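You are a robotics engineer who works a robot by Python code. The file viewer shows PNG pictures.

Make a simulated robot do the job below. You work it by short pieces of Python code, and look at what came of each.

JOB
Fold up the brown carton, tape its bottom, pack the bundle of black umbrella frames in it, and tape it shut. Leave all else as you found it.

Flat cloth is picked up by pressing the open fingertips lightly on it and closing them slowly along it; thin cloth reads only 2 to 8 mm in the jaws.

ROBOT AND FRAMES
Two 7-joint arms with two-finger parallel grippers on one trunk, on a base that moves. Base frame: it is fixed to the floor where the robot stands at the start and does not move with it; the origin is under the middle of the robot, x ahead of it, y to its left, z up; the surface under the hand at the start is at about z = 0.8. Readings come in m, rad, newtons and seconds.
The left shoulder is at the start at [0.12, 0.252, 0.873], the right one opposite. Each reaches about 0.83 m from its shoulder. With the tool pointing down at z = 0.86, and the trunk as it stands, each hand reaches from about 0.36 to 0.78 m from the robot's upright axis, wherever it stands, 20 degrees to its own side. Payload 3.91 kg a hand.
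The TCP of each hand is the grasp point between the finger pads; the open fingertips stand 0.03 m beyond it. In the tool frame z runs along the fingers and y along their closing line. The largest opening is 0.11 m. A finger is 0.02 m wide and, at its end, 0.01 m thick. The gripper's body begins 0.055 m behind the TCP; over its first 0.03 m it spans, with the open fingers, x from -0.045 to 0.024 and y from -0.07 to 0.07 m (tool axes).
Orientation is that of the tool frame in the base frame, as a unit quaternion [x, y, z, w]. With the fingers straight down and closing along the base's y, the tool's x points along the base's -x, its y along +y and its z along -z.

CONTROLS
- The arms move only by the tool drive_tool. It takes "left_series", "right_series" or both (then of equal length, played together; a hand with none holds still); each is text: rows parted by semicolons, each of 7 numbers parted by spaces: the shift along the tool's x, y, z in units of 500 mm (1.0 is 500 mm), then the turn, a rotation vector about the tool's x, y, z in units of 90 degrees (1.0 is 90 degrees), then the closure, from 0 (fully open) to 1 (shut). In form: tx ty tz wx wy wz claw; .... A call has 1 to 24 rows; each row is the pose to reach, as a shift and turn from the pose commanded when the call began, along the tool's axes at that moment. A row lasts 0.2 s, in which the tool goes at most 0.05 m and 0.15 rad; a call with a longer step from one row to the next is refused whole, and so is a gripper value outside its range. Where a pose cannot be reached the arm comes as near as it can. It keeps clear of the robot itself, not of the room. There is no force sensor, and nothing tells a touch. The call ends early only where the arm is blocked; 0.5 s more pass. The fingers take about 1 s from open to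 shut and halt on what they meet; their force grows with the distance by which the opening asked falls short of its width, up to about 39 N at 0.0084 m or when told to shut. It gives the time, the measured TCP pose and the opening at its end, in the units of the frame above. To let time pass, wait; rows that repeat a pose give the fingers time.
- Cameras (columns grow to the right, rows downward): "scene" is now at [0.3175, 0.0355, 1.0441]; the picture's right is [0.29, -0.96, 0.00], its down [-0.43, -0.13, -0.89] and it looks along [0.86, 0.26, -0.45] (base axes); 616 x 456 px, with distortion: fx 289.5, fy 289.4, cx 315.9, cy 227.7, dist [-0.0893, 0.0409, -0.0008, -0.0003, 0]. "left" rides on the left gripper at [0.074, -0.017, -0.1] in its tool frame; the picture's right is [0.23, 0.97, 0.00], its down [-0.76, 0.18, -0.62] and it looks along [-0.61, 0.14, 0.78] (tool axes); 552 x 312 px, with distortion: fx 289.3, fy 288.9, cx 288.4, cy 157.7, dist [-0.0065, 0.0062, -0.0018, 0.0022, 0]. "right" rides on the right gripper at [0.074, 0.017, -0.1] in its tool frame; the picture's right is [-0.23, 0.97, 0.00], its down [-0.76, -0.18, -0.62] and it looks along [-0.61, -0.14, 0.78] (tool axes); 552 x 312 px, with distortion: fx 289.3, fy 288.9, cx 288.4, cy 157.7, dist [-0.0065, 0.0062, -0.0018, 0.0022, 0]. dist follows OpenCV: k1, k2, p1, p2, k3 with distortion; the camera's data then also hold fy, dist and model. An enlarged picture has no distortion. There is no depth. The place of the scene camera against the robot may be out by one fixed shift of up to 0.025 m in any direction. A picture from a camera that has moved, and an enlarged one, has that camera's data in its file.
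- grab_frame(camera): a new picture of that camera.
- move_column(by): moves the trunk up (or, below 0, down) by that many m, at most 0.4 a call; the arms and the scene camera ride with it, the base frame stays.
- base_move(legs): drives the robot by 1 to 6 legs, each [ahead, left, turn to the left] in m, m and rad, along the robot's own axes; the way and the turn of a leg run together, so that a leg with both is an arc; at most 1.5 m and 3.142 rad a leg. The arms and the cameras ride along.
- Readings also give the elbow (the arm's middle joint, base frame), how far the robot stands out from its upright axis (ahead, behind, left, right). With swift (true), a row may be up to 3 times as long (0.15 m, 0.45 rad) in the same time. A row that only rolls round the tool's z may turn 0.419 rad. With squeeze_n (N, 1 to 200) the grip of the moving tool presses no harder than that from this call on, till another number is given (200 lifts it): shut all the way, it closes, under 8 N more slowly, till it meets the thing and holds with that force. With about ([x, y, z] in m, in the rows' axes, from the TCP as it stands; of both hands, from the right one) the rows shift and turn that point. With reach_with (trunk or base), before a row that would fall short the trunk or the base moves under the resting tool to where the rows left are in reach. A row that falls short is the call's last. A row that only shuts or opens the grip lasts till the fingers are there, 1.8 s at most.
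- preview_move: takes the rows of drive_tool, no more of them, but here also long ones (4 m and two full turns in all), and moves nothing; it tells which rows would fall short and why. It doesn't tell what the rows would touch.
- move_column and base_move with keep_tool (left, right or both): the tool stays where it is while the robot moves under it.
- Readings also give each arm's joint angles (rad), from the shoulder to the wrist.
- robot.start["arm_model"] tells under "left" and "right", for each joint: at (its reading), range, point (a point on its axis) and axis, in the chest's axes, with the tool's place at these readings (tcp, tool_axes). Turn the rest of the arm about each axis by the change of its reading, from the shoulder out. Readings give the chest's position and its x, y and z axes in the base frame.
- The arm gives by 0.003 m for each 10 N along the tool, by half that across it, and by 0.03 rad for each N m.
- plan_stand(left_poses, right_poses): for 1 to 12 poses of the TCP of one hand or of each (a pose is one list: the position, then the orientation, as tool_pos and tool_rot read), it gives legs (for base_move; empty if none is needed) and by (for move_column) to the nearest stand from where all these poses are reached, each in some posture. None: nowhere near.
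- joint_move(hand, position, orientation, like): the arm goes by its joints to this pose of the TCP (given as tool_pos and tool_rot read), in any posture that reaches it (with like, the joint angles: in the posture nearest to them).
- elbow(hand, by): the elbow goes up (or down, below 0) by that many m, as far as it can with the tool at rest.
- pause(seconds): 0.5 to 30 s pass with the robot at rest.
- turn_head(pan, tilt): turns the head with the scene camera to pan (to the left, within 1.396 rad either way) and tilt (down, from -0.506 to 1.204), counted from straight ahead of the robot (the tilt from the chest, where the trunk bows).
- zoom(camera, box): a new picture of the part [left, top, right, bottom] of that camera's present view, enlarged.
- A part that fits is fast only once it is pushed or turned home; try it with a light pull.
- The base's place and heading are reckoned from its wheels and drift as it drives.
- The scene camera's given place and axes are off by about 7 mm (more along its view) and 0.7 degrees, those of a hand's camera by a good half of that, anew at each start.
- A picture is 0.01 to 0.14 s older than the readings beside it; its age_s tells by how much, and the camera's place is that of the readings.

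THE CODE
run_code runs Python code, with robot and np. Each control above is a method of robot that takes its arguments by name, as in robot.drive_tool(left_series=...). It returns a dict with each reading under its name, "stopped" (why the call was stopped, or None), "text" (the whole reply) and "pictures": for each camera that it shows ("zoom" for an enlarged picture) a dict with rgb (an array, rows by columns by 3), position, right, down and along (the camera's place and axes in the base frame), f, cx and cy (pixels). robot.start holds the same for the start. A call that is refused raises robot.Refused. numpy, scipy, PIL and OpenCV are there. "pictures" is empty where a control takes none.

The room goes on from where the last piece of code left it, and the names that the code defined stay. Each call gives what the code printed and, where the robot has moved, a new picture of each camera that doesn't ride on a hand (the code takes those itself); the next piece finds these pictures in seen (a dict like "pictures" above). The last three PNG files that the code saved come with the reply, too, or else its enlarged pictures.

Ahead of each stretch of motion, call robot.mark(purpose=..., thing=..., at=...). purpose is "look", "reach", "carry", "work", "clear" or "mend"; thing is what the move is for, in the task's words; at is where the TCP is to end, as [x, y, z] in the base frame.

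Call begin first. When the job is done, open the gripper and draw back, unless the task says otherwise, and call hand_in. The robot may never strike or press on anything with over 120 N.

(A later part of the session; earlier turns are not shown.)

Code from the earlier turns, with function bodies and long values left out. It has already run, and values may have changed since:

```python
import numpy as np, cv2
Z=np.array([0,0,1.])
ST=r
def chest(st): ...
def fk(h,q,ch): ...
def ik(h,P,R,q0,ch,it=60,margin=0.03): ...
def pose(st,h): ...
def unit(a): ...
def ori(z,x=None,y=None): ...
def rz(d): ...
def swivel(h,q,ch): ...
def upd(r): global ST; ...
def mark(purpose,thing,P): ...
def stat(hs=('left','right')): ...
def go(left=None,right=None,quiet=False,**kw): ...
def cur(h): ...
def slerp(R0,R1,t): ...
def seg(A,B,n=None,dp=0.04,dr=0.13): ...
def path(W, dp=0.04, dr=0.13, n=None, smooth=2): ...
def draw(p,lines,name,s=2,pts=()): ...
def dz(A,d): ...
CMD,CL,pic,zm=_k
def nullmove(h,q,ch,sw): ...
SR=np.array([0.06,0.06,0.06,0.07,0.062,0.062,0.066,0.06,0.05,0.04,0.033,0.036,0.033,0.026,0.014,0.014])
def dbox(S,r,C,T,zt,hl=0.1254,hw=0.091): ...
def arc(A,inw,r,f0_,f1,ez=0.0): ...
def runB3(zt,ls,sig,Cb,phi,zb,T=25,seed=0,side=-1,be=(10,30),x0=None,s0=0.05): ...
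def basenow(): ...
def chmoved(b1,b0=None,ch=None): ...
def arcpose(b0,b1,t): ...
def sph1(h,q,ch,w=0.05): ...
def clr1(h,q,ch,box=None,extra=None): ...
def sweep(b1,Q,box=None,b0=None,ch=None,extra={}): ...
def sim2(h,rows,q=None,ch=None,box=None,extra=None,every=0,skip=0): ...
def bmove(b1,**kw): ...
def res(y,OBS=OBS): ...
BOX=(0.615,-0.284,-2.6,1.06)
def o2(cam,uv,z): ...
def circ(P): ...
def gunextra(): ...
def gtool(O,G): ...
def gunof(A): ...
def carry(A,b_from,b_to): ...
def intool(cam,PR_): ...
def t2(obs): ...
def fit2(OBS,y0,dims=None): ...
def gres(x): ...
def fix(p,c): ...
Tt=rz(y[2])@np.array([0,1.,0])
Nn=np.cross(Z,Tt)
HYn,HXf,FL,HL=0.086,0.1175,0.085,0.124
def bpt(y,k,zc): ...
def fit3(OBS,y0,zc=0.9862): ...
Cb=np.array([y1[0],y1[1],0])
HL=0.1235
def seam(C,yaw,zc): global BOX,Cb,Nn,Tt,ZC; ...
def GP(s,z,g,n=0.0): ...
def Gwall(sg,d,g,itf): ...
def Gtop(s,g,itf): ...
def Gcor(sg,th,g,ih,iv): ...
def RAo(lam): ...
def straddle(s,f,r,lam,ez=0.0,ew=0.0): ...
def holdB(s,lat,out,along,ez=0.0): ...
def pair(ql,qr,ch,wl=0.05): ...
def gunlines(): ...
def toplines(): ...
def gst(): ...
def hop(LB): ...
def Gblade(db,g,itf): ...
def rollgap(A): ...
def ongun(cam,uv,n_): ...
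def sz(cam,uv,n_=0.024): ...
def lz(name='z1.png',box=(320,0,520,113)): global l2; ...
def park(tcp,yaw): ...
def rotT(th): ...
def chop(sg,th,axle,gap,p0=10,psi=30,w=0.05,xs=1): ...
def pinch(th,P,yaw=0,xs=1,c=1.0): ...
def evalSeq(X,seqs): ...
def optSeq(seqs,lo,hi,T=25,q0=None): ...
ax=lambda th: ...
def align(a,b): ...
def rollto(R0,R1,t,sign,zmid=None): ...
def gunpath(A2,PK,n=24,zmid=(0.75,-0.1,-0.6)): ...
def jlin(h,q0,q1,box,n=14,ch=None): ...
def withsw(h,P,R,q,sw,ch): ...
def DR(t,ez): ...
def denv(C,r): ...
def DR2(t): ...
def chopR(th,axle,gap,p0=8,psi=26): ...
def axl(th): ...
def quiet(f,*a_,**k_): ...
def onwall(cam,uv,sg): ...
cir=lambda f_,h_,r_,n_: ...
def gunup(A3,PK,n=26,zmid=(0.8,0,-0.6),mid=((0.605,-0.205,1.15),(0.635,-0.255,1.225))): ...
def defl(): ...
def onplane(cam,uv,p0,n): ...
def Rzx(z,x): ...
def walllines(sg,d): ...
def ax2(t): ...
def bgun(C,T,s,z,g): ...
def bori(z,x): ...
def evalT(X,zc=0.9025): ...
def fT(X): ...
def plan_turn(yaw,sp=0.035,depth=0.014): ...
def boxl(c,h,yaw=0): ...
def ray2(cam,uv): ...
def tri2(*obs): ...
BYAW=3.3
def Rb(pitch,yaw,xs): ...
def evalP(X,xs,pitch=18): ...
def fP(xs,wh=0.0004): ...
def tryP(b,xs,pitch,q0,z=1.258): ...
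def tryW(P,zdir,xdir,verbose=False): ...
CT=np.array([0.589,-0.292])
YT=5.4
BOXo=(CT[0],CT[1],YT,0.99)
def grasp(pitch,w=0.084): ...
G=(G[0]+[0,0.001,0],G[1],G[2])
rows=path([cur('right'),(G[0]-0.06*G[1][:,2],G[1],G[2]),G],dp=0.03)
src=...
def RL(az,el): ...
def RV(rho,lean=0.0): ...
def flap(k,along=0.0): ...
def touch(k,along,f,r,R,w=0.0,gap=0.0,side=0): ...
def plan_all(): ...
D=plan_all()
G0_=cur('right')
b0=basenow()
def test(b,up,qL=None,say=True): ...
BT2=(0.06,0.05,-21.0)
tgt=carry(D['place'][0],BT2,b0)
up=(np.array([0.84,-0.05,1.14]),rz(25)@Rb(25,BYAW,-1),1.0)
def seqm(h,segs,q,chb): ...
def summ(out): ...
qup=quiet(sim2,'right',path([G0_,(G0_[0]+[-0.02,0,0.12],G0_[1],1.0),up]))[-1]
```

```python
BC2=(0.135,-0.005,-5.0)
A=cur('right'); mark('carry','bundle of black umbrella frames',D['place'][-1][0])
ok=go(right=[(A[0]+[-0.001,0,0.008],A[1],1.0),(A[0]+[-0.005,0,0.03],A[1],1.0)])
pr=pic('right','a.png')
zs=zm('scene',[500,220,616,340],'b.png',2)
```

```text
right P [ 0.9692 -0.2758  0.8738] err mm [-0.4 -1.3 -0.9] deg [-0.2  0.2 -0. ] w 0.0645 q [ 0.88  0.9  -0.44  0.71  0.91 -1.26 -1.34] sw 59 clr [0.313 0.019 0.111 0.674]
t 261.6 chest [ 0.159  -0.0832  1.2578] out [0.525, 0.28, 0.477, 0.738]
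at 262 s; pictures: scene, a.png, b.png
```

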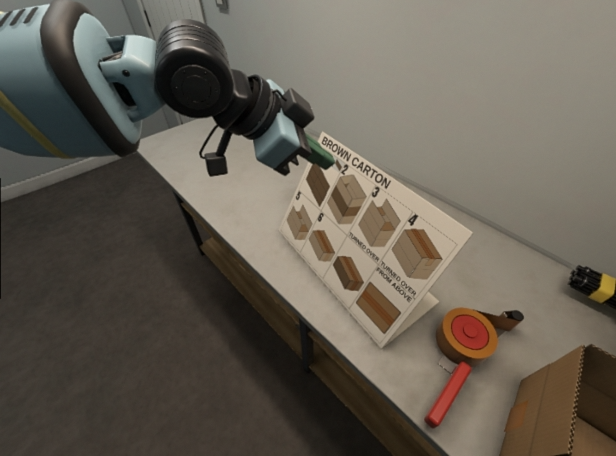

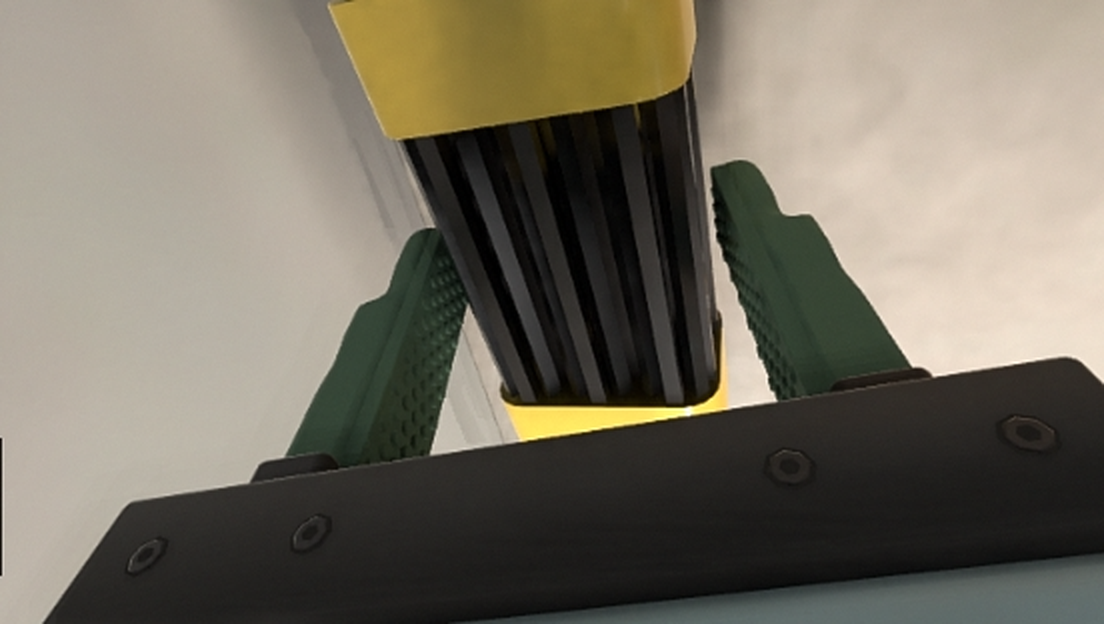

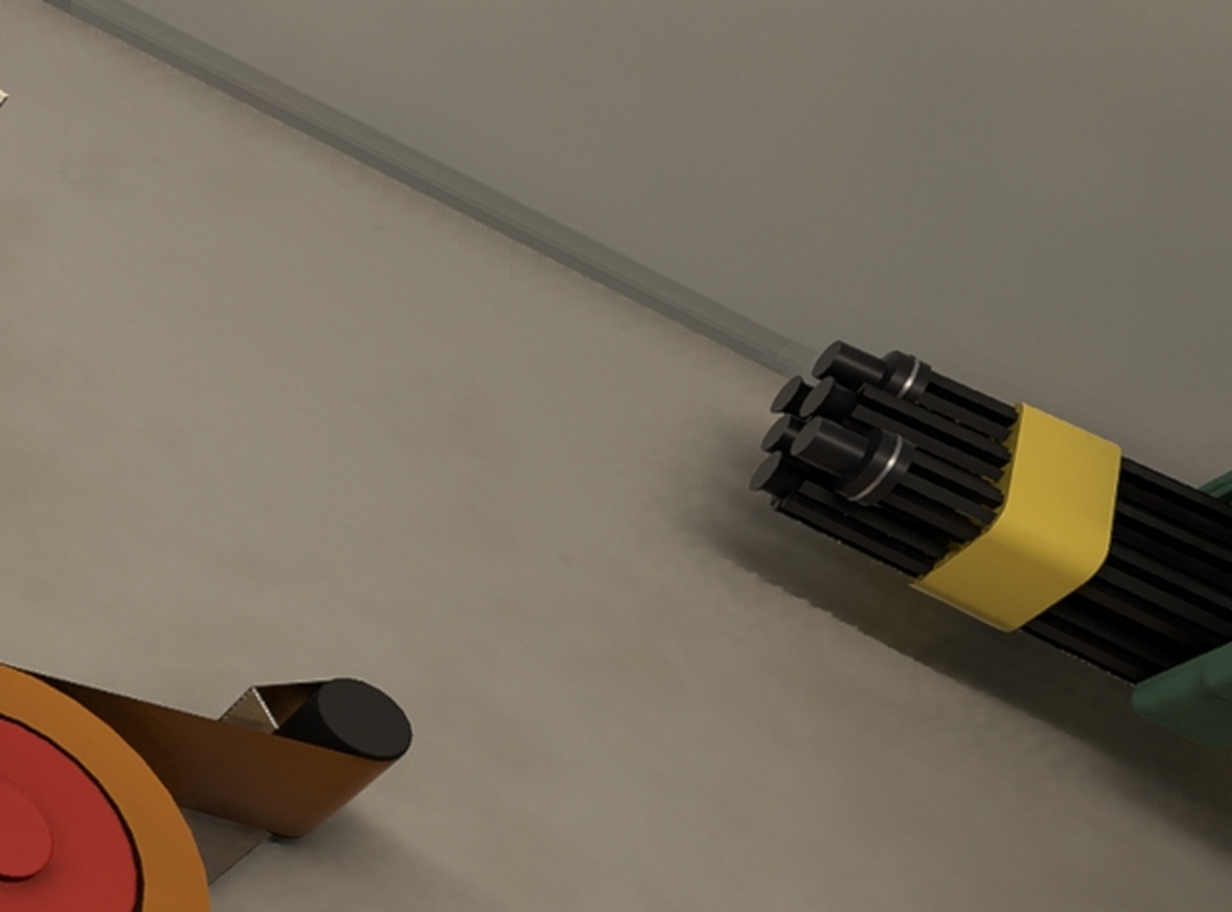

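```python
Pm=np.array([0.974,-0.2775,0.8463]); Rm=Rb(12,BYAW,-1); BO=Rm.T@(np.array([0.9785,-0.2755,0.821])-Pm); BR=Rm.T@rz(BYAW); print(BO)
BEX=(np.array([BO+BR@np.array([0,s,0]) for s in (-0.08,-0.04,0,0.04,0.08)]),np.full(5,0.04))
def bunlines(P=None,R=None):
    if P is None: P,R=pose(ST,'right')
    return [[P+R@(BO+BR@x) for x in L] for L in boxl((0,0,0),np.array([0.0295,0.1055,0.02]))]
A=cur('right'); up=(np.array([0.80,-0.06,1.15]),rz(24)@Rb(27,BYAW,-1),1.0)
rr=path([A,(A[0]+[-0.03,0.01,0.14],slerp(A[1],up[1],0.15),1.0),(np.array([0.86,-0.15,1.12]),slerp(A[1],up[1],0.7),1.0),up])
Q=sim2('right',rr,box=BOXo,extra=BEX,every=2)
sweep(BC2,{'right':Q[-1],'left':np.array(ST['left_joint angles'])},BOXo,extra={'right':BEX})
chb=chmoved(BC2); A2_=carry(up,basenow(),BC2)
Pa=Cb-Nn*0.018+Z*1.055
r2=path([A2_,(Pa,Rb(14,YT,-1),1.0)]); Q2=sim2('right',r2,q=Q[-1],ch=chb,box=BOXo,extra=BEX,every=1)
r3=seg(r2[-1],(Cb-Nn*0.012+Z*0.853,Rb(10,YT,-1),1.0)); Q3=sim2('right',r3,q=Q2[-1],ch=chb)
print([pair(np.array(ST['left_joint angles']),q,chb)[0] for q in Q2+Q3])
```

```text
[-0.0017  0.0008  0.0257]
0 [ 0.82  0.98 -0.41  0.91  0.94 -1.34 -1.25] sw 61 [0.329 0.035 0.045 0.059 0.41  0.665] e 0.0000
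2 [ 0.77  1.1  -0.36  1.19  1.01 -1.48 -1.15] sw 63 [0.34  0.052 0.118 0.081 0.413 0.526] e 0.0000
4 [ 0.76  1.17 -0.32  1.44  1.05 -1.58 -1.06] sw 64 [0.279 0.074 0.179 0.097 0.408 0.428] e 0.0000
6 [ 0.82  1.16 -0.32  1.65  1.05 -1.67 -0.98] sw 61 [0.212 0.1   0.226 0.101 0.396 0.341] e 0.0000
8 [ 0.92  1.09 -0.36  1.8   1.02 -1.76 -0.91] sw 58 [0.146 0.131 0.262 0.097 0.381 0.243] e 0.0000
10 [ 1.03  0.96 -0.44  1.91  0.97 -1.85 -0.84] sw 54 [0.086 0.164 0.277 0.089 0.354 0.154] e 0.0000
right n 11 [card wall table box self joint] [0.086 0.035 0.045 0.059 0.354 0.154] err 0.0001 end q [ 1.03  0.96 -0.44  1.91  0.97 -1.85 -0.84] sw 54
right sweep [card wall table box self joint] [0.086 0.015 0.277 0.089 0.354 0.154] end [ 0.581 -0.452  1.15 ]
left sweep [card wall table box self joint] [0.085 0.378 0.353 0.2   0.239 0.672] end [ 0.625 -0.031  1.181]
0 [ 1.04  0.91 -0.49  1.91  0.97 -1.86 -0.86] sw 54 [0.364 0.027 0.265 0.077 0.345 0.143] e 0.0000
1 [ 1.04  0.84 -0.54  1.91  0.97 -1.87 -0.88] sw 54 [0.328 0.041 0.245 0.057 0.336 0.136] e 0.0000
2 [ 1.05  0.78 -0.59  1.89  0.97 -1.87 -0.91] sw 53 [0.295 0.057 0.226 0.038 0.327 0.132] e 0.0000
3 [ 1.06  0.71 -0.65  1.86  0.97 -1.87 -0.95] sw 53 [0.262 0.074 0.207 0.019 0.32  0.133] e 0.0000
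4 [ 1.07  0.64 -0.7   1.81  0.97 -1.87 -0.99] sw 52 [ 0.23   0.094  0.188 -0.     0.314  0.139] e 0.0000
right n 5 [card wall table box self joint] [ 0.23   0.027  0.188 -0.     0.314  0.132] err 0.0000 end q [ 1.07  0.64 -0.7   1.81  0.97 -1.87 -0.99] sw 52
right n 6 [card wall table box self joint] [0.304 0.093 0.019 9.    0.301 0.199] err 0.0000 end q [ 0.8   0.59 -0.84  1.56  0.77 -1.48 -1.1 ] sw 56
[np.float64(0.319), np.float64(0.287), np.float64(0.256), np.float64(0.223), np.float64(0.191), np.float64(0.196), np.float64(0.197), np.float64(0.198), np.float64(0.203), np.float64(0.212), np.float64(0.225)]
at 262 s; pictures: none, as the robot has not moved
```

```python
for P,yw,pt in (((0.79,0.03,1.19),35,33),((0.80,0.06,1.18),42,32),((0.82,0.02,1.16),38,28)):
    up=(np.array(P),rz(yw)@Rb(pt,BYAW,-1),1.0)
    rr=path([A,(A[0]+[-0.03,0.01,0.14],slerp(A[1],up[1],0.1),1.0),(np.array([0.87,-0.13,1.14]),slerp(A[1],up[1],0.6),1.0),up])
    Q=sim2('right',rr,box=BOXo,extra=BEX)
    sweep(BC2,{'right':Q[-1]},BOXo,extra={'right':BEX})
    A2_=carry(up,basenow(),BC2)
    r2=path([A2_,(Pa,Rb(14,YT,-1),1.0)]); Q2=sim2('right',r2,q=Q[-1],ch=chb,box=BOXo,extra=BEX); print(pair(np.array(ST['left_joint angles']),Q[-1],chb))
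```

```text
right n 13 [card wall table box self joint] [0.081 0.035 0.046 0.06  0.331 0.178] err 0.0001 end q [ 1.22  0.77 -0.55  1.81  0.89 -1.83 -0.95] sw 49
right sweep [card wall table box self joint] [0.081 0.057 0.285 0.097 0.331 0.178] end [ 0.64  -0.383  1.19 ]
right n 5 [card wall table box self joint] [ 0.23   0.062  0.188 -0.     0.314  0.137] err 0.0000 end q [ 1.07  0.64 -0.7   1.81  0.96 -1.87 -0.99] sw 52
[0.288 0.177]
right n 14 [card wall table box self joint] [0.072 0.035 0.044 0.059 0.344 0.236] err 0.0001 end q [ 1.25  0.71 -0.57  1.7   0.9  -1.76 -1.1 ] sw 48
right sweep [card wall table box self joint] [0.072 0.073 0.285 0.097 0.344 0.243] end [ 0.668 -0.37   1.18 ]
right n 5 [card wall table box self joint] [ 0.23   0.075  0.188 -0.     0.313  0.132] err 0.0000 end q [ 1.06  0.64 -0.69  1.81  0.96 -1.87 -0.99] sw 52
[0.278 0.164]
right n 13 [card wall table box self joint] [0.082 0.035 0.044 0.059 0.356 0.212] err 0.0001 end q [ 1.2   0.78 -0.54  1.67  0.93 -1.78 -1.1 ] sw 49
right sweep [card wall table box self joint] [0.082 0.055 0.281 0.093 0.356 0.223] end [ 0.653 -0.412  1.16 ]
right n 5 [card wall table box self joint] [ 0.23   0.061  0.188 -0.     0.313  0.129] err 0.0000 end q [ 1.06  0.63 -0.69  1.81  0.96 -1.88 -1.  ] sw 51
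[0.313 0.205]
at 262 s; pictures: none, as the robot has not moved
```

```python
up=(np.array([0.80,0.04,1.18]),rz(39)@Rb(31,BYAW,-1),1.0)
rr=path([A,(A[0]+[-0.03,0.01,0.14],slerp(A[1],up[1],0.1),1.0),(np.array([0.87,-0.13,1.14]),slerp(A[1],up[1],0.6),1.0),up])
mark('carry','bundle of black umbrella frames',Cb+Z*0.853)
ok=go(right=rr)
pic('right','a.png')
w_=np.min([clr1('right',np.array(ST['right_joint angles']),chmoved(arcpose(basenow(),BC2,t)),BOXo,BEX) for t in np.linspace(0,1,12)],0); print(w_)
if ok and ST['right_gripper_width']>0.055 and w_[:2].min()>0.04:
    bmove(BC2); stat()
    ps=pic('scene'); y0=[CT[0],CT[1],YT,0,0,0]
    draw(ps,bunlines()+[[bpt(y0,k,0.9035) for k in ('Nt+','Nt-','Ft-','Ft+','Nt+')]],'b.png')
```

```text
right P [0.7991 0.038  1.1814] err mm [-0.9 -2.   1.4] deg [-0.2  0.2  0.1] w 0.0645 q [ 1.24  0.76 -0.57  1.74  0.93 -1.8  -1.04] sw 50 clr [0.145 0.226 0.283 0.211]
t 264.8 chest [ 0.1591 -0.0831  1.2584] out [0.6, 0.28, 0.477, 0.551]
[0.0754 0.0599 0.288  0.1    0.3433 0.2111]
stopped None base [ 0.135 -0.003 -4.776]
left P [ 0.626  -0.0269  1.1813] err mm [0. 0. 0.] deg [0. 0. 0.] w 0.0002 q [ 1.85  0.6  -1.55  1.84  1.52 -0.85 -0.06] sw 91 clr [0.13  0.372 0.374 0.672]
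right P [ 0.655  -0.3793  1.1801] err mm [0. 0. 0.] deg [0. 0. 0.] w 0.0645 q [ 1.24  0.76 -0.57  1.74  0.93 -1.8  -1.04] sw 50 clr [0.42  0.062 0.298 0.211]
t 267.6 chest [ 0.1228 -0.0053  1.2579] out [0.6, 0.28, 0.477, 0.551]
at 268 s; pictures: scene, a.png, b.png
```

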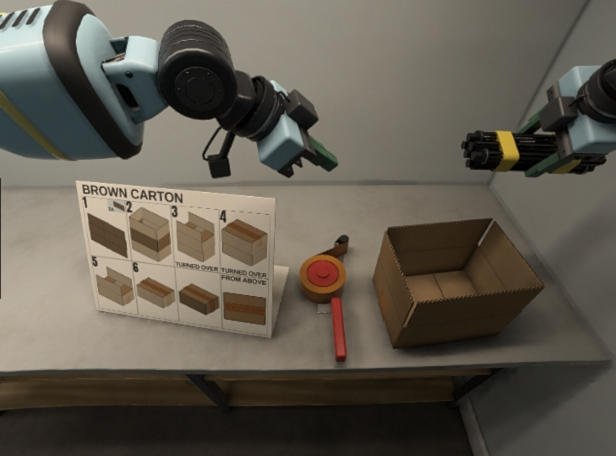

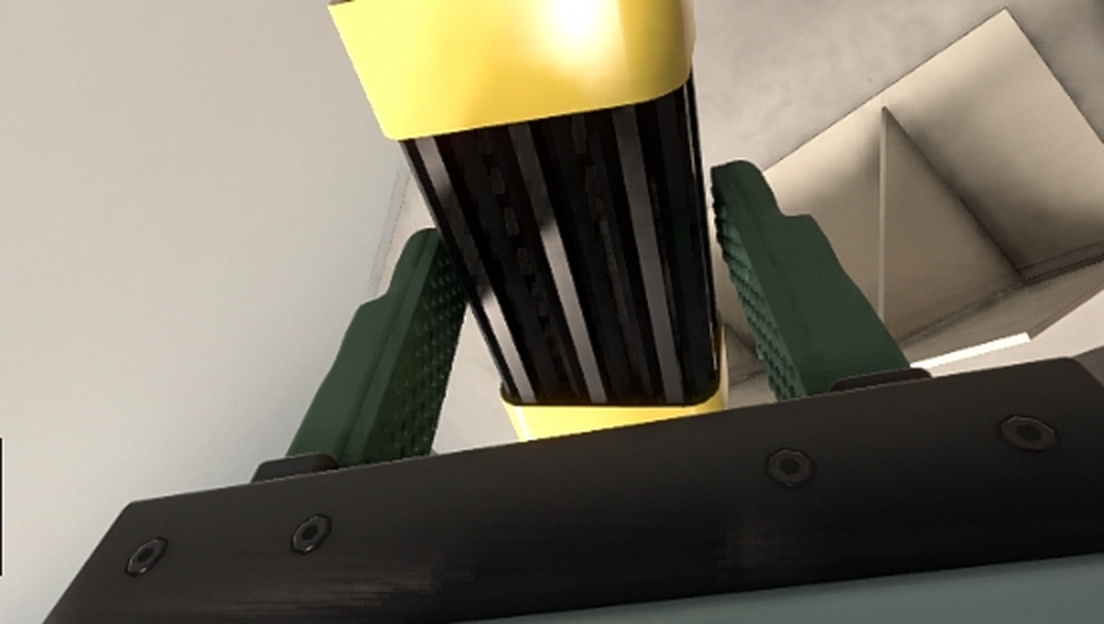

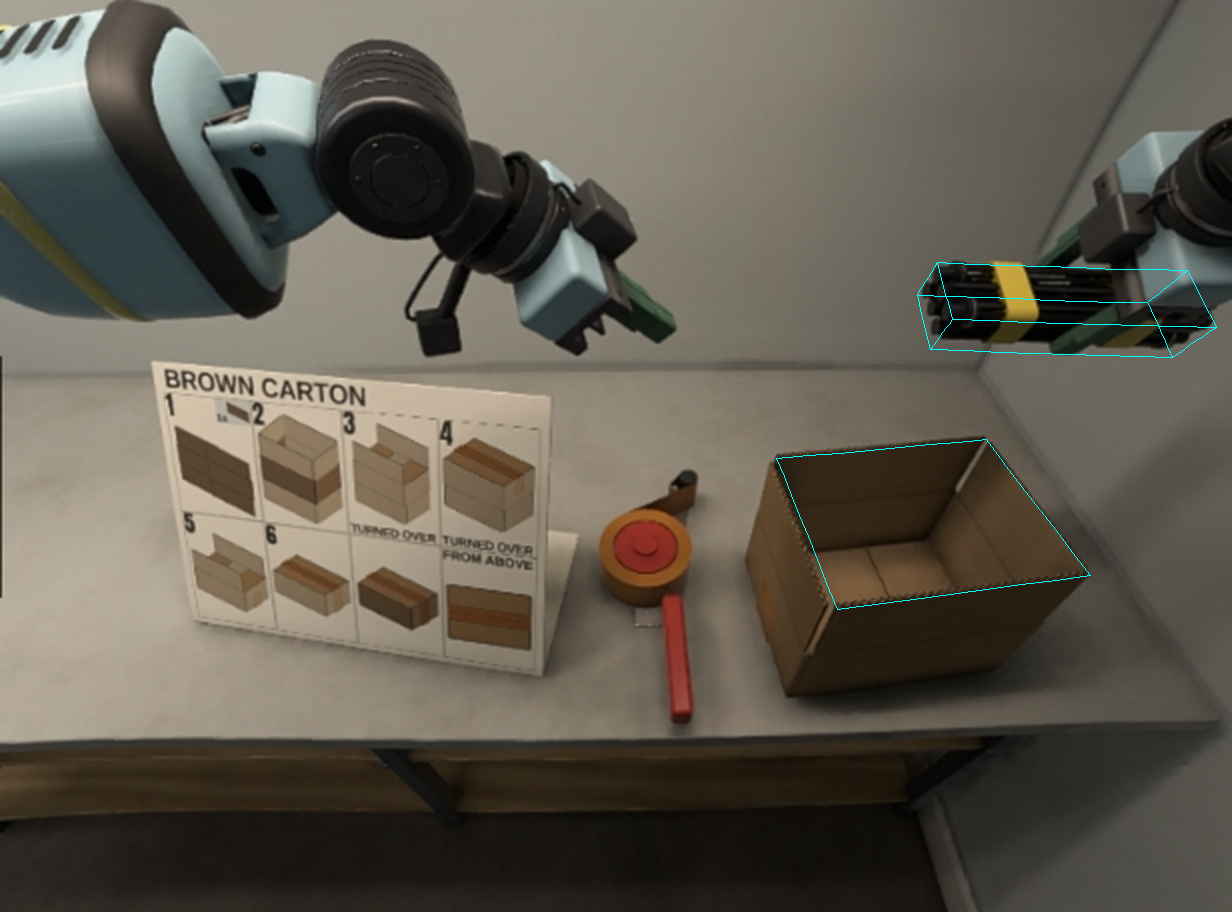

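```python
zs=zm('scene',[365,205,560,355]); pts=[bpt(y0,k,0.9035) for k in ('Nt+','Nt-','Ft-','Ft+','Nc+','Nc-','Fc-')]; draw(zs,[],'a.png',2,pts=pts)
zb=zm('scene',[450,100,616,200]); draw(zb,bunlines(),'b.png')
pl=pic('left'); draw(pl,bunlines(),'c.png',2,pts=pts)
```

```text
at 268 s; pictures: a.png, b.png, c.png
```

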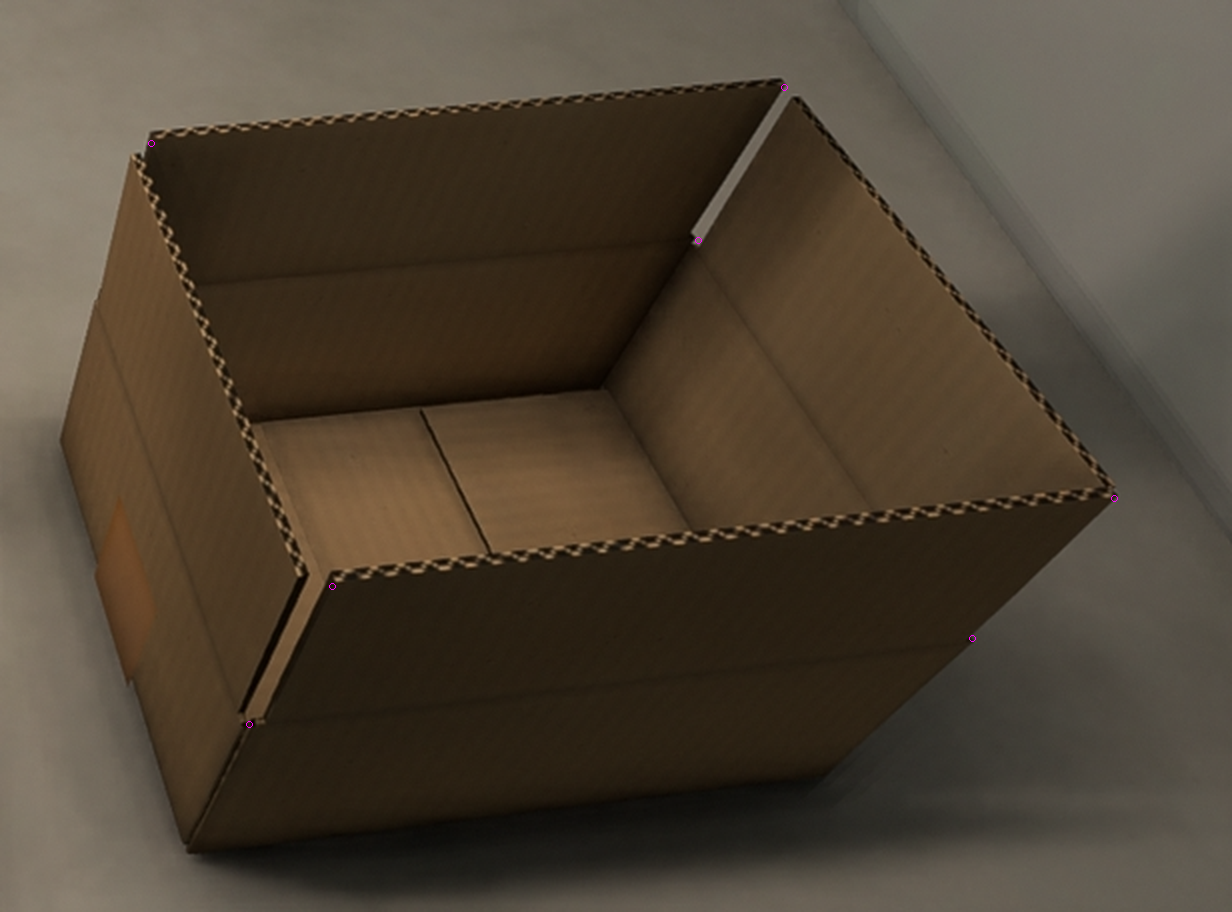

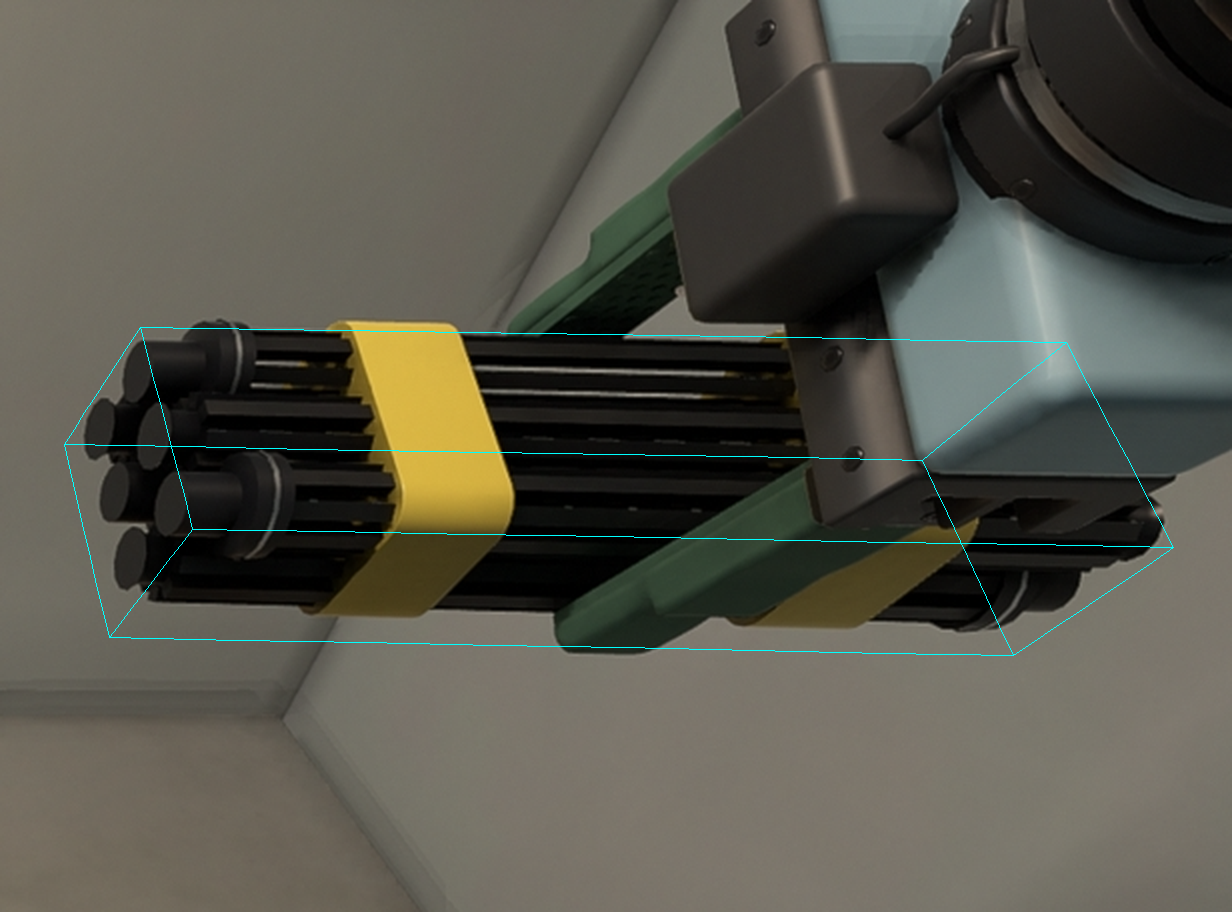

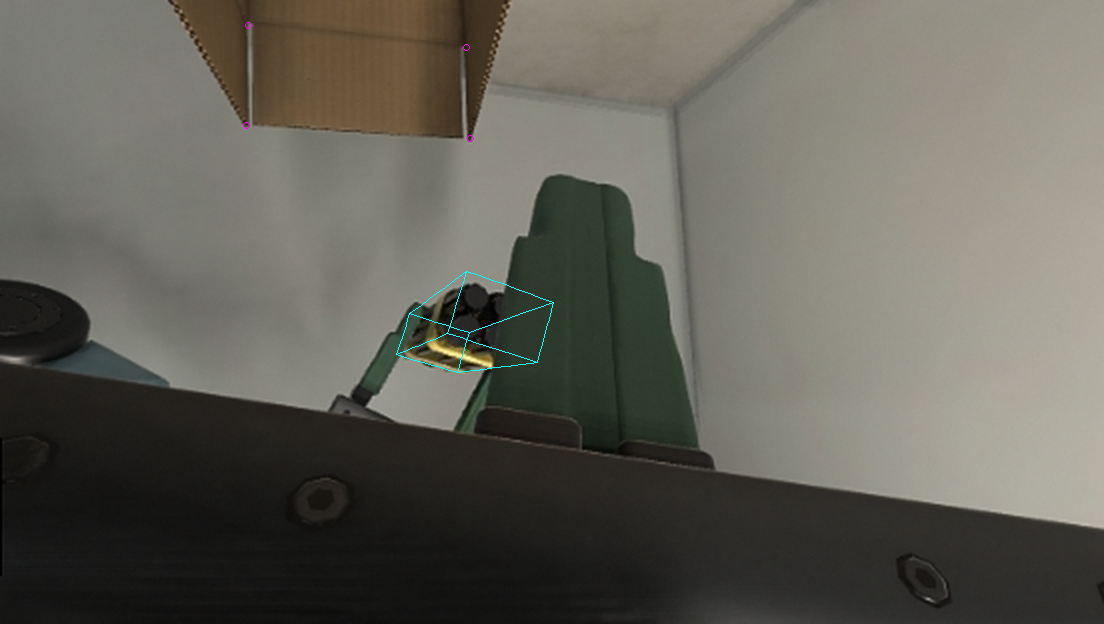

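```python
zl=zm('left',[105,0,255,85]); draw(zl,[],'a.png',2,pts=pts)
OBS=[(zs,'Nt+',(334,578)),(zs,'Nt-',(1113,489)),(zs,'Ft-',(782,81)),(zs,'Ft+',(152,133)),(zs,'Nc+',(248,719)),(zs,'Nc-',(972,633)),(zs,'Fc-',(694,235))]
for zc in (0.903,0.905,0.907): y=fit3(OBS,y0,zc)
```

```text
[ 0.5914 -0.2931  5.3684 -1.0105  0.1962  0.0002] rms 0.6
[ 0.5903 -0.2917  5.4336 -0.5386  0.2722  0.0002] rms 0.6
[ 0.5891 -0.2904  5.4989 -0.0661  0.348   0.0001] rms 0.7
at 268 s; pictures: a.png
```

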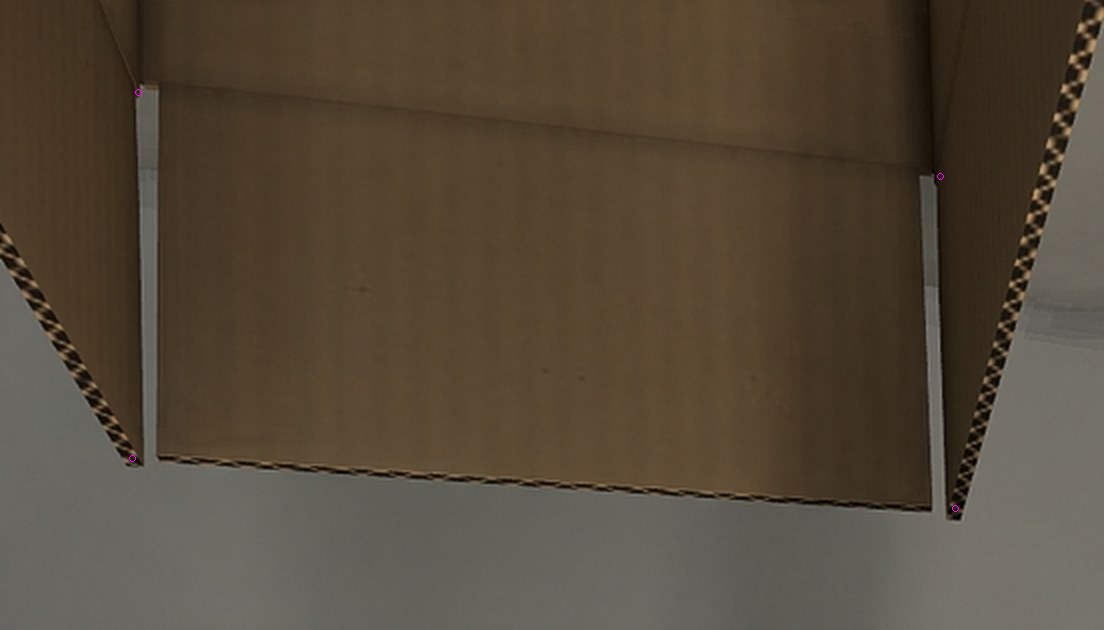

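```python
OBS2=OBS+[(zl,'Nt-',(135,466)),(zl,'Ft-',(954,520))]
for zc in (0.904,0.9055,0.907): y=fit3(OBS2,y0,zc)
y=fit3(OBS2,y0,0.9055); CT=y[:2].copy(); YT=y[2]; seam(CT,YT,0.9050); BOXo=(CT[0],CT[1],YT,0.991)
def bodypts(w=0.065):
    p=[(x,y_,z) for x in (-0.024,0.024) for y_ in (-0.07,0.07) for z in np.linspace(-0.055,-0.115,5)]
    p+=[(-0.045,y_,z) for y_ in (-0.025,0.025) for z in (-0.055,-0.11)]+[(0.074+dx,0.017+dy,-0.1+dz_) for dx in (-0.02,0.022) for dy in (-0.02,0.02) for dz_ in (-0.035,0.005)]
    p+=[(0.05*np.cos(a),0.05*np.sin(a),z) for a in np.linspace(0,6.28,12) for z in (-0.12,-0.15,-0.18)]+[(x,s*(w/2+0.017),z) for x in (-0.01,0.01) for s in (-1,1) for z in (0.03,-0.05)]
    return np.array(p)
def inmargin(P,R,w=0.065,bun=True):
    X=P+bodypts(w)@R.T
    if bun: X=np.vstack([X,np.array(bunlines(P,R)[0]),np.array(bunlines(P,R)[1])])
    X=X[X[:,2]<0.995]; d=X-Cb
    if not len(X): return None
    return np.round([0.0845-(d@Nn).max(),0.0845+(d@Nn).min(),0.1205-(d@Tt).max(),0.1205+(d@Tt).min(),X[:,2].min()],4)
def Pin(z,pitch,n):
    R=Rb(pitch,YT,-1); return (Cb-Nn*n+Z*z-Tt*((R@BO)@Tt),R,1.0)
for a in ((1.05,14,0.012),(1.0,12,0.012),(0.95,10,0.012),(0.9,9,0.012),(0.87,8,0.012),(0.855,8,0.012),(0.855,10,0.015),(0.855,12,0.018)):
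    A=Pin(*a); print(a,inmargin(A[0],A[1]))
```

```text
[ 0.5909 -0.2923  5.251   0.0073 -0.133   0.0004] rms 1.0
[ 0.59   -0.2913  5.3586  0.1116  0.1085  0.0002] rms 0.7
[ 0.5891 -0.2903  5.4665  0.2161  0.3543  0.0001] rms 0.8
[ 0.59   -0.2913  5.3586  0.1116  0.1085  0.0002] rms 0.7
(1.05, 14, 0.012) None
(1.0, 12, 0.012) [0.0543 0.0178 0.015  0.015  0.9547]
(0.95, 10, 0.012) [0.018  0.0185 0.015  0.015  0.9035]
(0.9, 9, 0.012) [0.0117 0.012  0.015  0.015  0.853 ]
(0.87, 8, 0.012) [0.0112 0.0108 0.015  0.015  0.8224]
(0.855, 8, 0.012) [0.0112 0.0108 0.015  0.015  0.8074]
(0.855, 10, 0.015) [0.0106 0.0101 0.015  0.015  0.8085]
(0.855, 12, 0.018) [0.0101 0.0095 0.015  0.015  0.8097]
at 268 s; pictures: none, as the robot has not moved
```

```python
W=[cur('right'),Pin(1.085,15,0.016),Pin(1.02,13,0.016)]
rr=path(W)+[Pin(0.98,12,0.016),Pin(0.94,11,0.0165),Pin(0.905,11,0.0165),Pin(0.877,11,0.0165),Pin(0.861,11,0.0165),Pin(0.8535,11,0.0165)]
for r in rr: print(np.round(r[0],3),inmargin(r[0],r[1]))
Lp=touch('L',0.005,0,0.074,RL(0,42),gap=0.02)
rl=path([cur('left'),(Lp[0]+0.03*Tt+0.08*Z,Lp[1],1.0),Lp],n=len(rr))
QR=sim2('right',rr); QL=sim2('left',rl,box=BOXo); ch=chest(ST); print(np.array([pair(a,b,ch,0.0)[0] for a,b in zip(QL,QR)]))
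```

```text
[ 0.641 -0.354  1.153] None
[ 0.627 -0.329  1.125] None
[ 0.614 -0.306  1.096] None
[ 0.607 -0.292  1.06 ] None
[ 0.606 -0.292  1.02 ] [0.059  0.0336 0.015  0.015  0.9743]
[ 0.606 -0.292  0.98 ] [0.0583 0.0138 0.015  0.015  0.9347]
[ 0.607 -0.291  0.94 ] [0.0218 0.0137 0.015  0.015  0.8941]
[ 0.607 -0.291  0.905] [0.0132 0.0098 0.015  0.015  0.8591]
[ 0.607 -0.291  0.877] [0.0103 0.0098 0.015  0.015  0.8311]
[ 0.607 -0.291  0.861] [0.0103 0.0098 0.015  0.015  0.8151]
[ 0.607 -0.291  0.854] [0.0103 0.0098 0.015  0.015  0.8076]
right n 11 [card wall table box self joint] [0.305 0.067 0.02  9.    0.302 0.117] err 0.0001 end q [ 0.81  0.6  -0.84  1.56  0.77 -1.46 -1.09] sw 57
left n 11 [card wall table box self joint] [0.069 0.383 0.162 0.02  0.241 0.661] err 0.0000 end q [ 1.48  0.37 -1.68  1.67  1.42 -0.56 -0.12] sw 89
[0.256 0.221 0.188 0.162 0.149 0.139 0.133 0.129 0.118 0.113 0.107]
at 268 s; pictures: none, as the robot has not moved
```

```python
r1=path([cur('right'),Pin(1.09,15,0.016),Pin(1.043,13,0.016)])
mark('carry','bundle of black umbrella frames',rr[-1][0])
ok=go(right=r1)
zs=zm('scene',[365,175,580,335]); draw(zs,bunlines(),'a.png')
pl=pic('left'); draw(pl,bunlines(),'b.png')
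```

```text
right P [ 0.6049 -0.2917  1.0423] err mm [-1.2 -0.1 -0.7] deg [-0.5 -0.2 -0.1] w 0.0645 q [ 1.16  0.74 -0.89  1.82  1.07 -1.74 -0.91] sw 63 clr [0.306 0.071 0.274 0.265]
t 269.0 chest [ 0.1225 -0.0051  1.2582] out [0.541, 0.28, 0.477, 0.541]
at 269 s; pictures: scene, a.png, b.png
```

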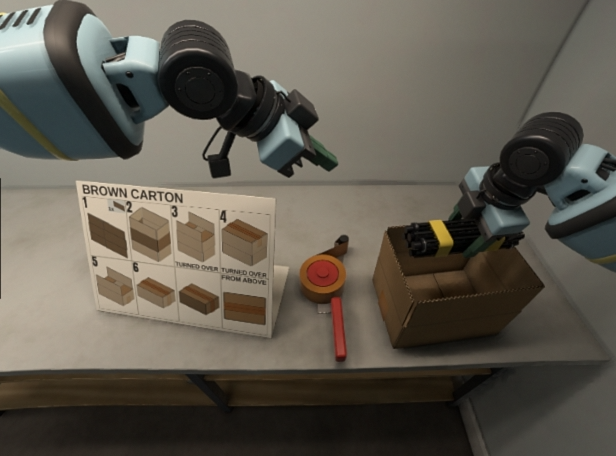

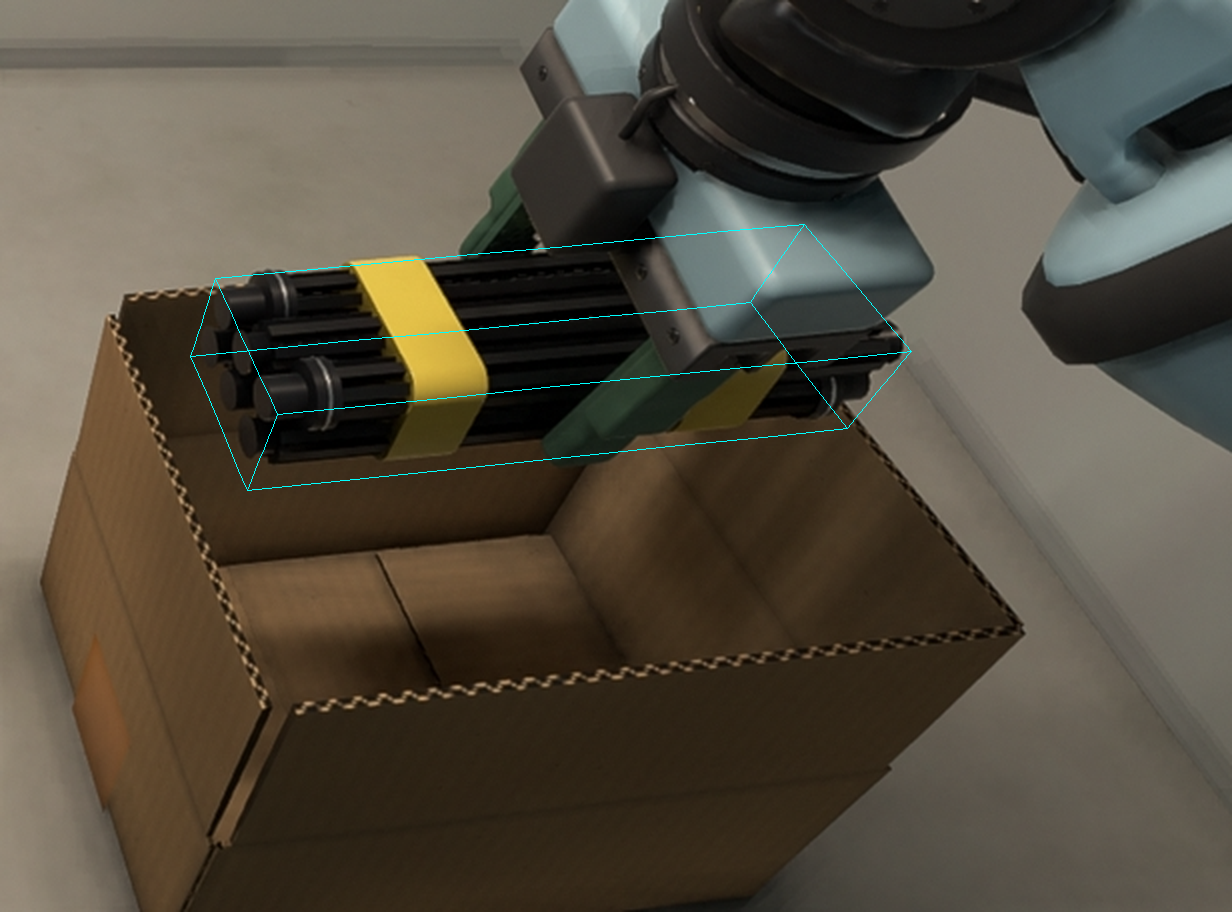

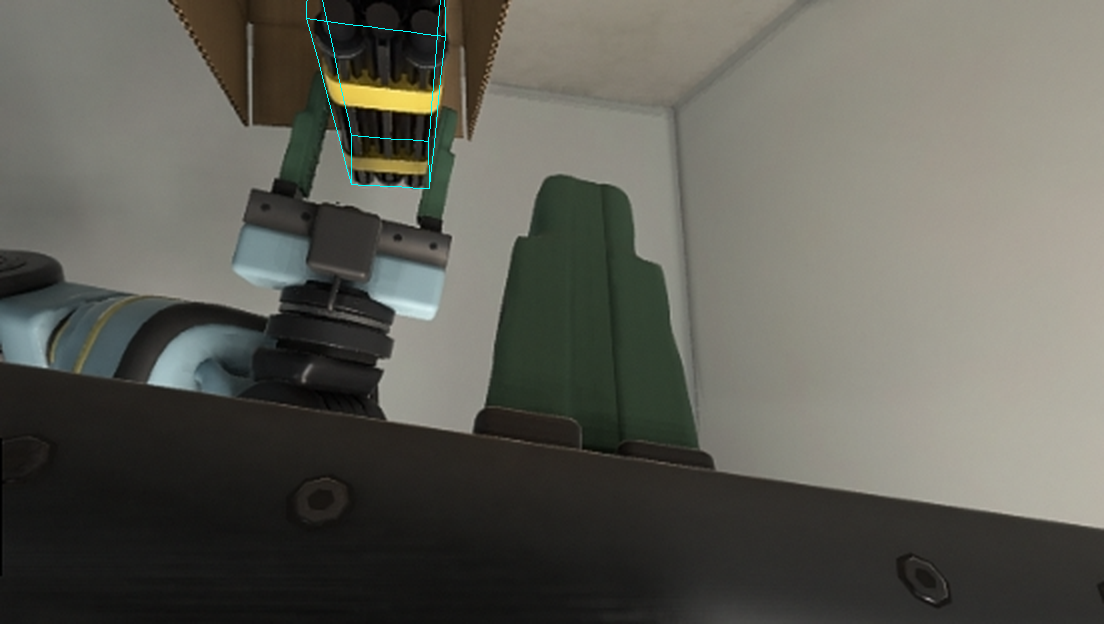

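```python
rr=[Pin(1.012,13,0.016),Pin(0.976,12,0.016),Pin(0.94,11,0.0165),Pin(0.905,11,0.0165),Pin(0.877,11,0.0165),Pin(0.861,11,0.0165),Pin(0.8535,11,0.0165)]
rl=path([cur('left'),(Lp[0]+0.03*Tt+0.08*Z,Lp[1],1.0),Lp],n=len(rr)); print(len(rl))
QR=sim2('right',rr); S=sph1('right',QR[-1],ch); db=dbox(S[:,:9],SR[:9],Cb[None],Tt[None],0.991); print('forearm over flaps',db)
assert db[0]>0.0
ok=go(left=rl,right=rr)
zs=zm('scene',[365,175,580,335],'a.png',2); pic('right','b.png')
```

```text
7
right n 7 [card wall table box self joint] [0.305 0.071 0.02  9.    0.314 0.328] err 0.0001 end q [ 0.91  0.67 -1.02  1.56  0.87 -1.38 -1.01] sw 66
forearm over flaps [-0.0069]
Traceback (most recent call last):
  File "code253", line 4, in <module>
    assert db[0]>0.0
           ^^^^^^^^^
AssertionError
at 269 s; pictures: none, as the robot has not moved
```

```python
rim=np.concatenate([np.linspace(a,b,40) for a,b in zip(*[np.array([Cb+Tt*s*0.122+Nn*n*0.086+Z*0.991 for s,n in x]) for x in (((1,1),(1,-1),(-1,-1),(-1,1)),((1,-1),(-1,-1),(-1,1),(1,1)))])])
def rimclr(q): 
    S=sph1('right',q,ch)[0][:9]; return np.round(np.linalg.norm(S[:,None]-rim[None],axis=2).min(1)-SR[:9],3)
print(np.round(sph1('right',QR[-1],ch)[0][:9],3)); print(rimclr(QR[-1]))
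for sw in (80,90):
    qe=nullmove('right',QR[-1],ch,sw); qe=np.array(qe[0] if isinstance(qe,tuple) else qe); print(sw,rimclr(qe),clr1('right',qe,ch))
for pt,n in ((6,0.009),(3,0.0045),(0,0.0)):
    A=Pin(0.8565,pt,n); q,e=ik('right',A[0],A[1],QR[-1],ch); print(pt,rimclr(q),inmargin(A[0],A[1]))
```

```text
[[ 0.179 -0.318  1.198]
 [ 0.223 -0.365  1.154]
 [ 0.267 -0.412  1.11 ]
 [ 0.311 -0.459  1.065]
 [ 0.363 -0.426  1.06 ]
 [ 0.415 -0.394  1.055]
 [ 0.467 -0.361  1.049]
 [ 0.518 -0.328  1.044]
 [ 0.57  -0.295  1.039]]
[ 0.326  0.269  0.214  0.152  0.106  0.055  0.007 -0.006  0.032]
80 [0.328 0.273 0.218 0.156 0.111 0.063 0.017 0.003 0.032] [0.3112 0.0784 0.0185 9.     0.3284 0.7666]
90 [0.33  0.277 0.223 0.164 0.119 0.072 0.027 0.01  0.032] [0.3113 0.0741 0.0185 9.     0.3344 0.878 ]
6 [0.325 0.267 0.21  0.146 0.101 0.051 0.007 0.002 0.043] [0.0119 0.0116 0.015  0.015  0.8079]
3 [0.324 0.265 0.208 0.142 0.097 0.048 0.006 0.005 0.048] [0.0131 0.013  0.015  0.015  0.8064]
0 [0.323 0.264 0.205 0.138 0.094 0.045 0.004 0.008 0.052] [0.0145 0.0145 0.015  0.015  0.8051]
at 269 s; pictures: none, as the robot has not moved
```

```python
q0=np.array(ST['right_joint angles'])
rr=[Pin(1.012,12,0.015),Pin(0.976,11,0.014),Pin(0.94,9,0.012),Pin(0.905,7,0.010),Pin(0.879,5,0.0075),Pin(0.864,5,0.0075),Pin(0.8565,5,0.0075)]
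for r in rr: print(inmargin(r[0],r[1]))
for sw in (80,88):
    qe=nullmove('right',q0,ch,sw); qe=np.array(qe[0] if isinstance(qe,tuple) else qe); by=fk('right',qe,ch)[2][3][2]-fk('right',q0,ch)[2][3][2]
    print(sw,'by',by,clr1('right',qe,ch)); QR=sim2('right',rr,q=qe); print(rimclr(QR[-1]))
D=plan_all(); o=seqm('right',(('up',D['up']),('Rshort',D['Rshort']),('tofar',D['tofar']),('Rfar',D['Rfar'])),QR[-1],ch); print(summ(o))
```

```text
[0.0573 0.0148 0.015  0.015  0.9667]
[0.0556 0.0162 0.015  0.015  0.9301]
[0.0188 0.0189 0.015  0.015  0.893 ]
[0.0147 0.0117 0.015  0.015  0.8569]
[0.0122 0.0121 0.015  0.015  0.8299]
[0.0122 0.0121 0.015  0.015  0.8149]
[0.0122 0.0121 0.015  0.015  0.8074]
80 by 0.06483070932817214 [0.3105 0.047  0.2077 9.     0.3236 0.4864]
right n 7 [card wall table box self joint] [0.305 0.05  0.023 9.    0.326 0.531] err 0.0001 end q [ 1.2   0.72 -1.43  1.52  1.13 -1.28 -0.91] sw 84
[0.328 0.272 0.217 0.154 0.11  0.064 0.023 0.014 0.044]
88 by 0.09709756168833783 [0.3105 0.0432 0.2077 9.     0.3243 0.5958]
right n 7 [card wall table box self joint] [0.305 0.047 0.023 9.    0.327 0.64 ] err 0.0001 end q [ 1.33  0.72 -1.63  1.52  1.23 -1.18 -0.87] sw 93
[0.33  0.276 0.223 0.163 0.12  0.074 0.032 0.02  0.044]
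card 0.193 wall 0.046 self 0.307 j 0.46 err 0.000 [0.46 0.56 0.53 0.68]
at 269 s; pictures: none, as the robot has not moved
```

```python
zw=zm('scene',[470,170,616,370]); draw(zw,[[(0.45,-0.63,0.801),(1.05,-0.63,0.801)]],'a.png')
wv=[o2(zs,(893,325),0.801),o2(zs,(1232,740),0.801)]; print(wv)
```

```text
[array([ 0.8174, -0.645 ,  0.801 ]), array([ 0.574 , -0.6572,  0.801 ])]
at 269 s; pictures: a.png
```

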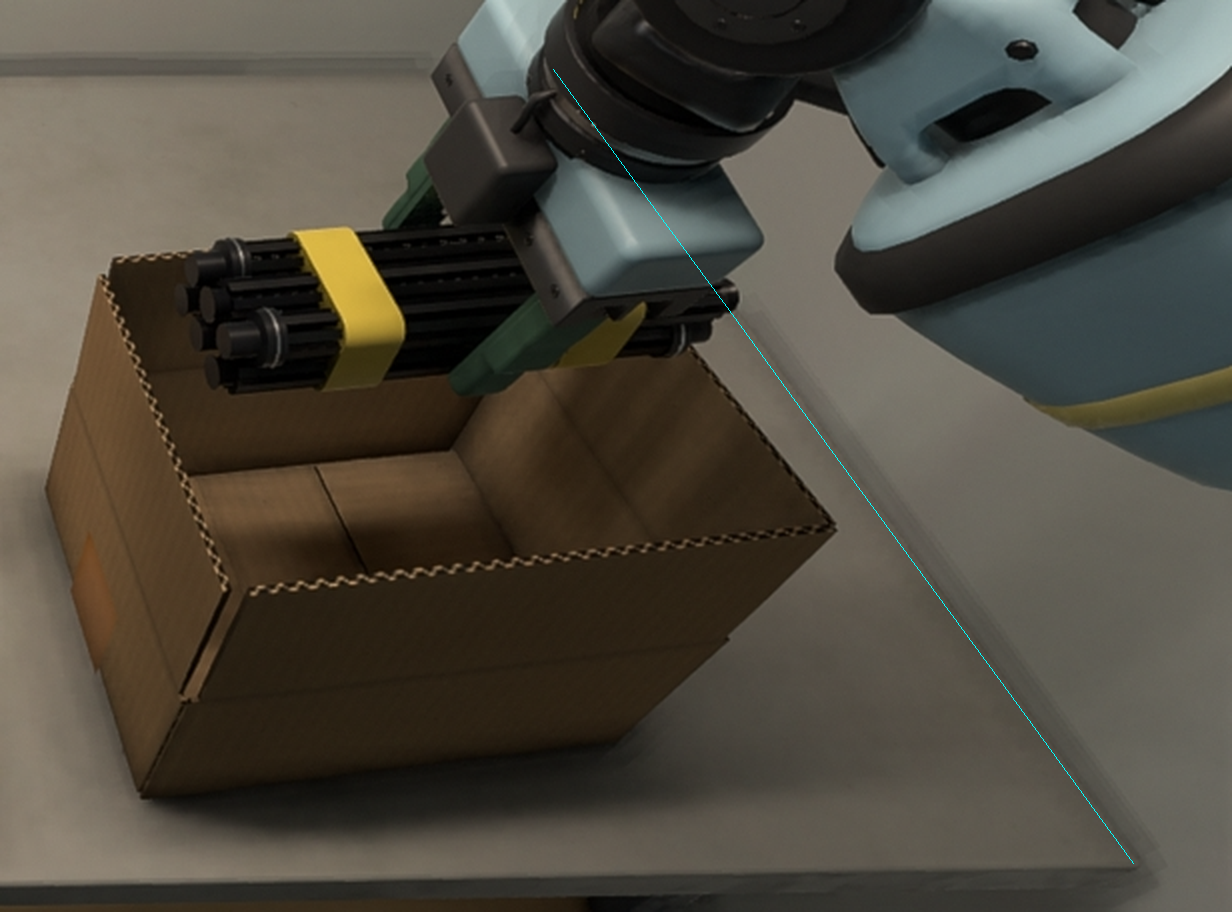

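```python
r=upd(robot.elbow(hand='right',by=0.09)); print(r['stopped']); stat(('right',))
QR=sim2('right',rr); rc=rimclr(QR[-1]); print(rc)
assert rc.min()>0.012
ok=go(left=rl,right=rr)
zs=zm('scene',[365,175,580,335],'a.png',2); pic('right','b.png'); pic('left','c.png')
```

```text
None
right P [ 0.6052 -0.2915  1.0427] err mm [-0.9  0.  -0.3] deg [-0.3 -0.1 -0.1] w 0.0645 q [ 1.58  0.87 -1.46  1.82  1.31 -1.44 -0.79] sw 86 clr [0.306 0.045 0.277 0.572]
t 270.5 chest [ 0.1233 -0.0051  1.2576] out [0.541, 0.28, 0.477, 0.557]
right n 7 [card wall table box self joint] [0.305 0.047 0.023 9.    0.327 0.616] err 0.0001 end q [ 1.31  0.73 -1.59  1.52  1.21 -1.2  -0.88] sw 91
[0.33  0.276 0.222 0.162 0.119 0.073 0.032 0.021 0.045]
left P [ 0.5676 -0.1203  0.9885] err mm [-1.3  0.4 -0.9] deg [-0.1 -0.2 -0.2] w 0.0002 q [ 1.47  0.37 -1.68  1.68  1.41 -0.56 -0.12] sw 88 clr [0.068 0.408 0.176 0.771]
right P [ 0.5978 -0.2932  0.8575] err mm [ 0.2 -0.8  1. ] deg [-0.  -0.2 -0. ] w 0.0644 q [ 1.3   0.73 -1.58  1.52  1.2  -1.21 -0.88] sw 90 clr [0.309 0.08  0.1   0.799]
t 272.4 chest [ 0.1224 -0.005   1.2583] out [0.538, 0.28, 0.408, 0.519]
at 272 s; pictures: scene, a.png, b.png, c.png
```

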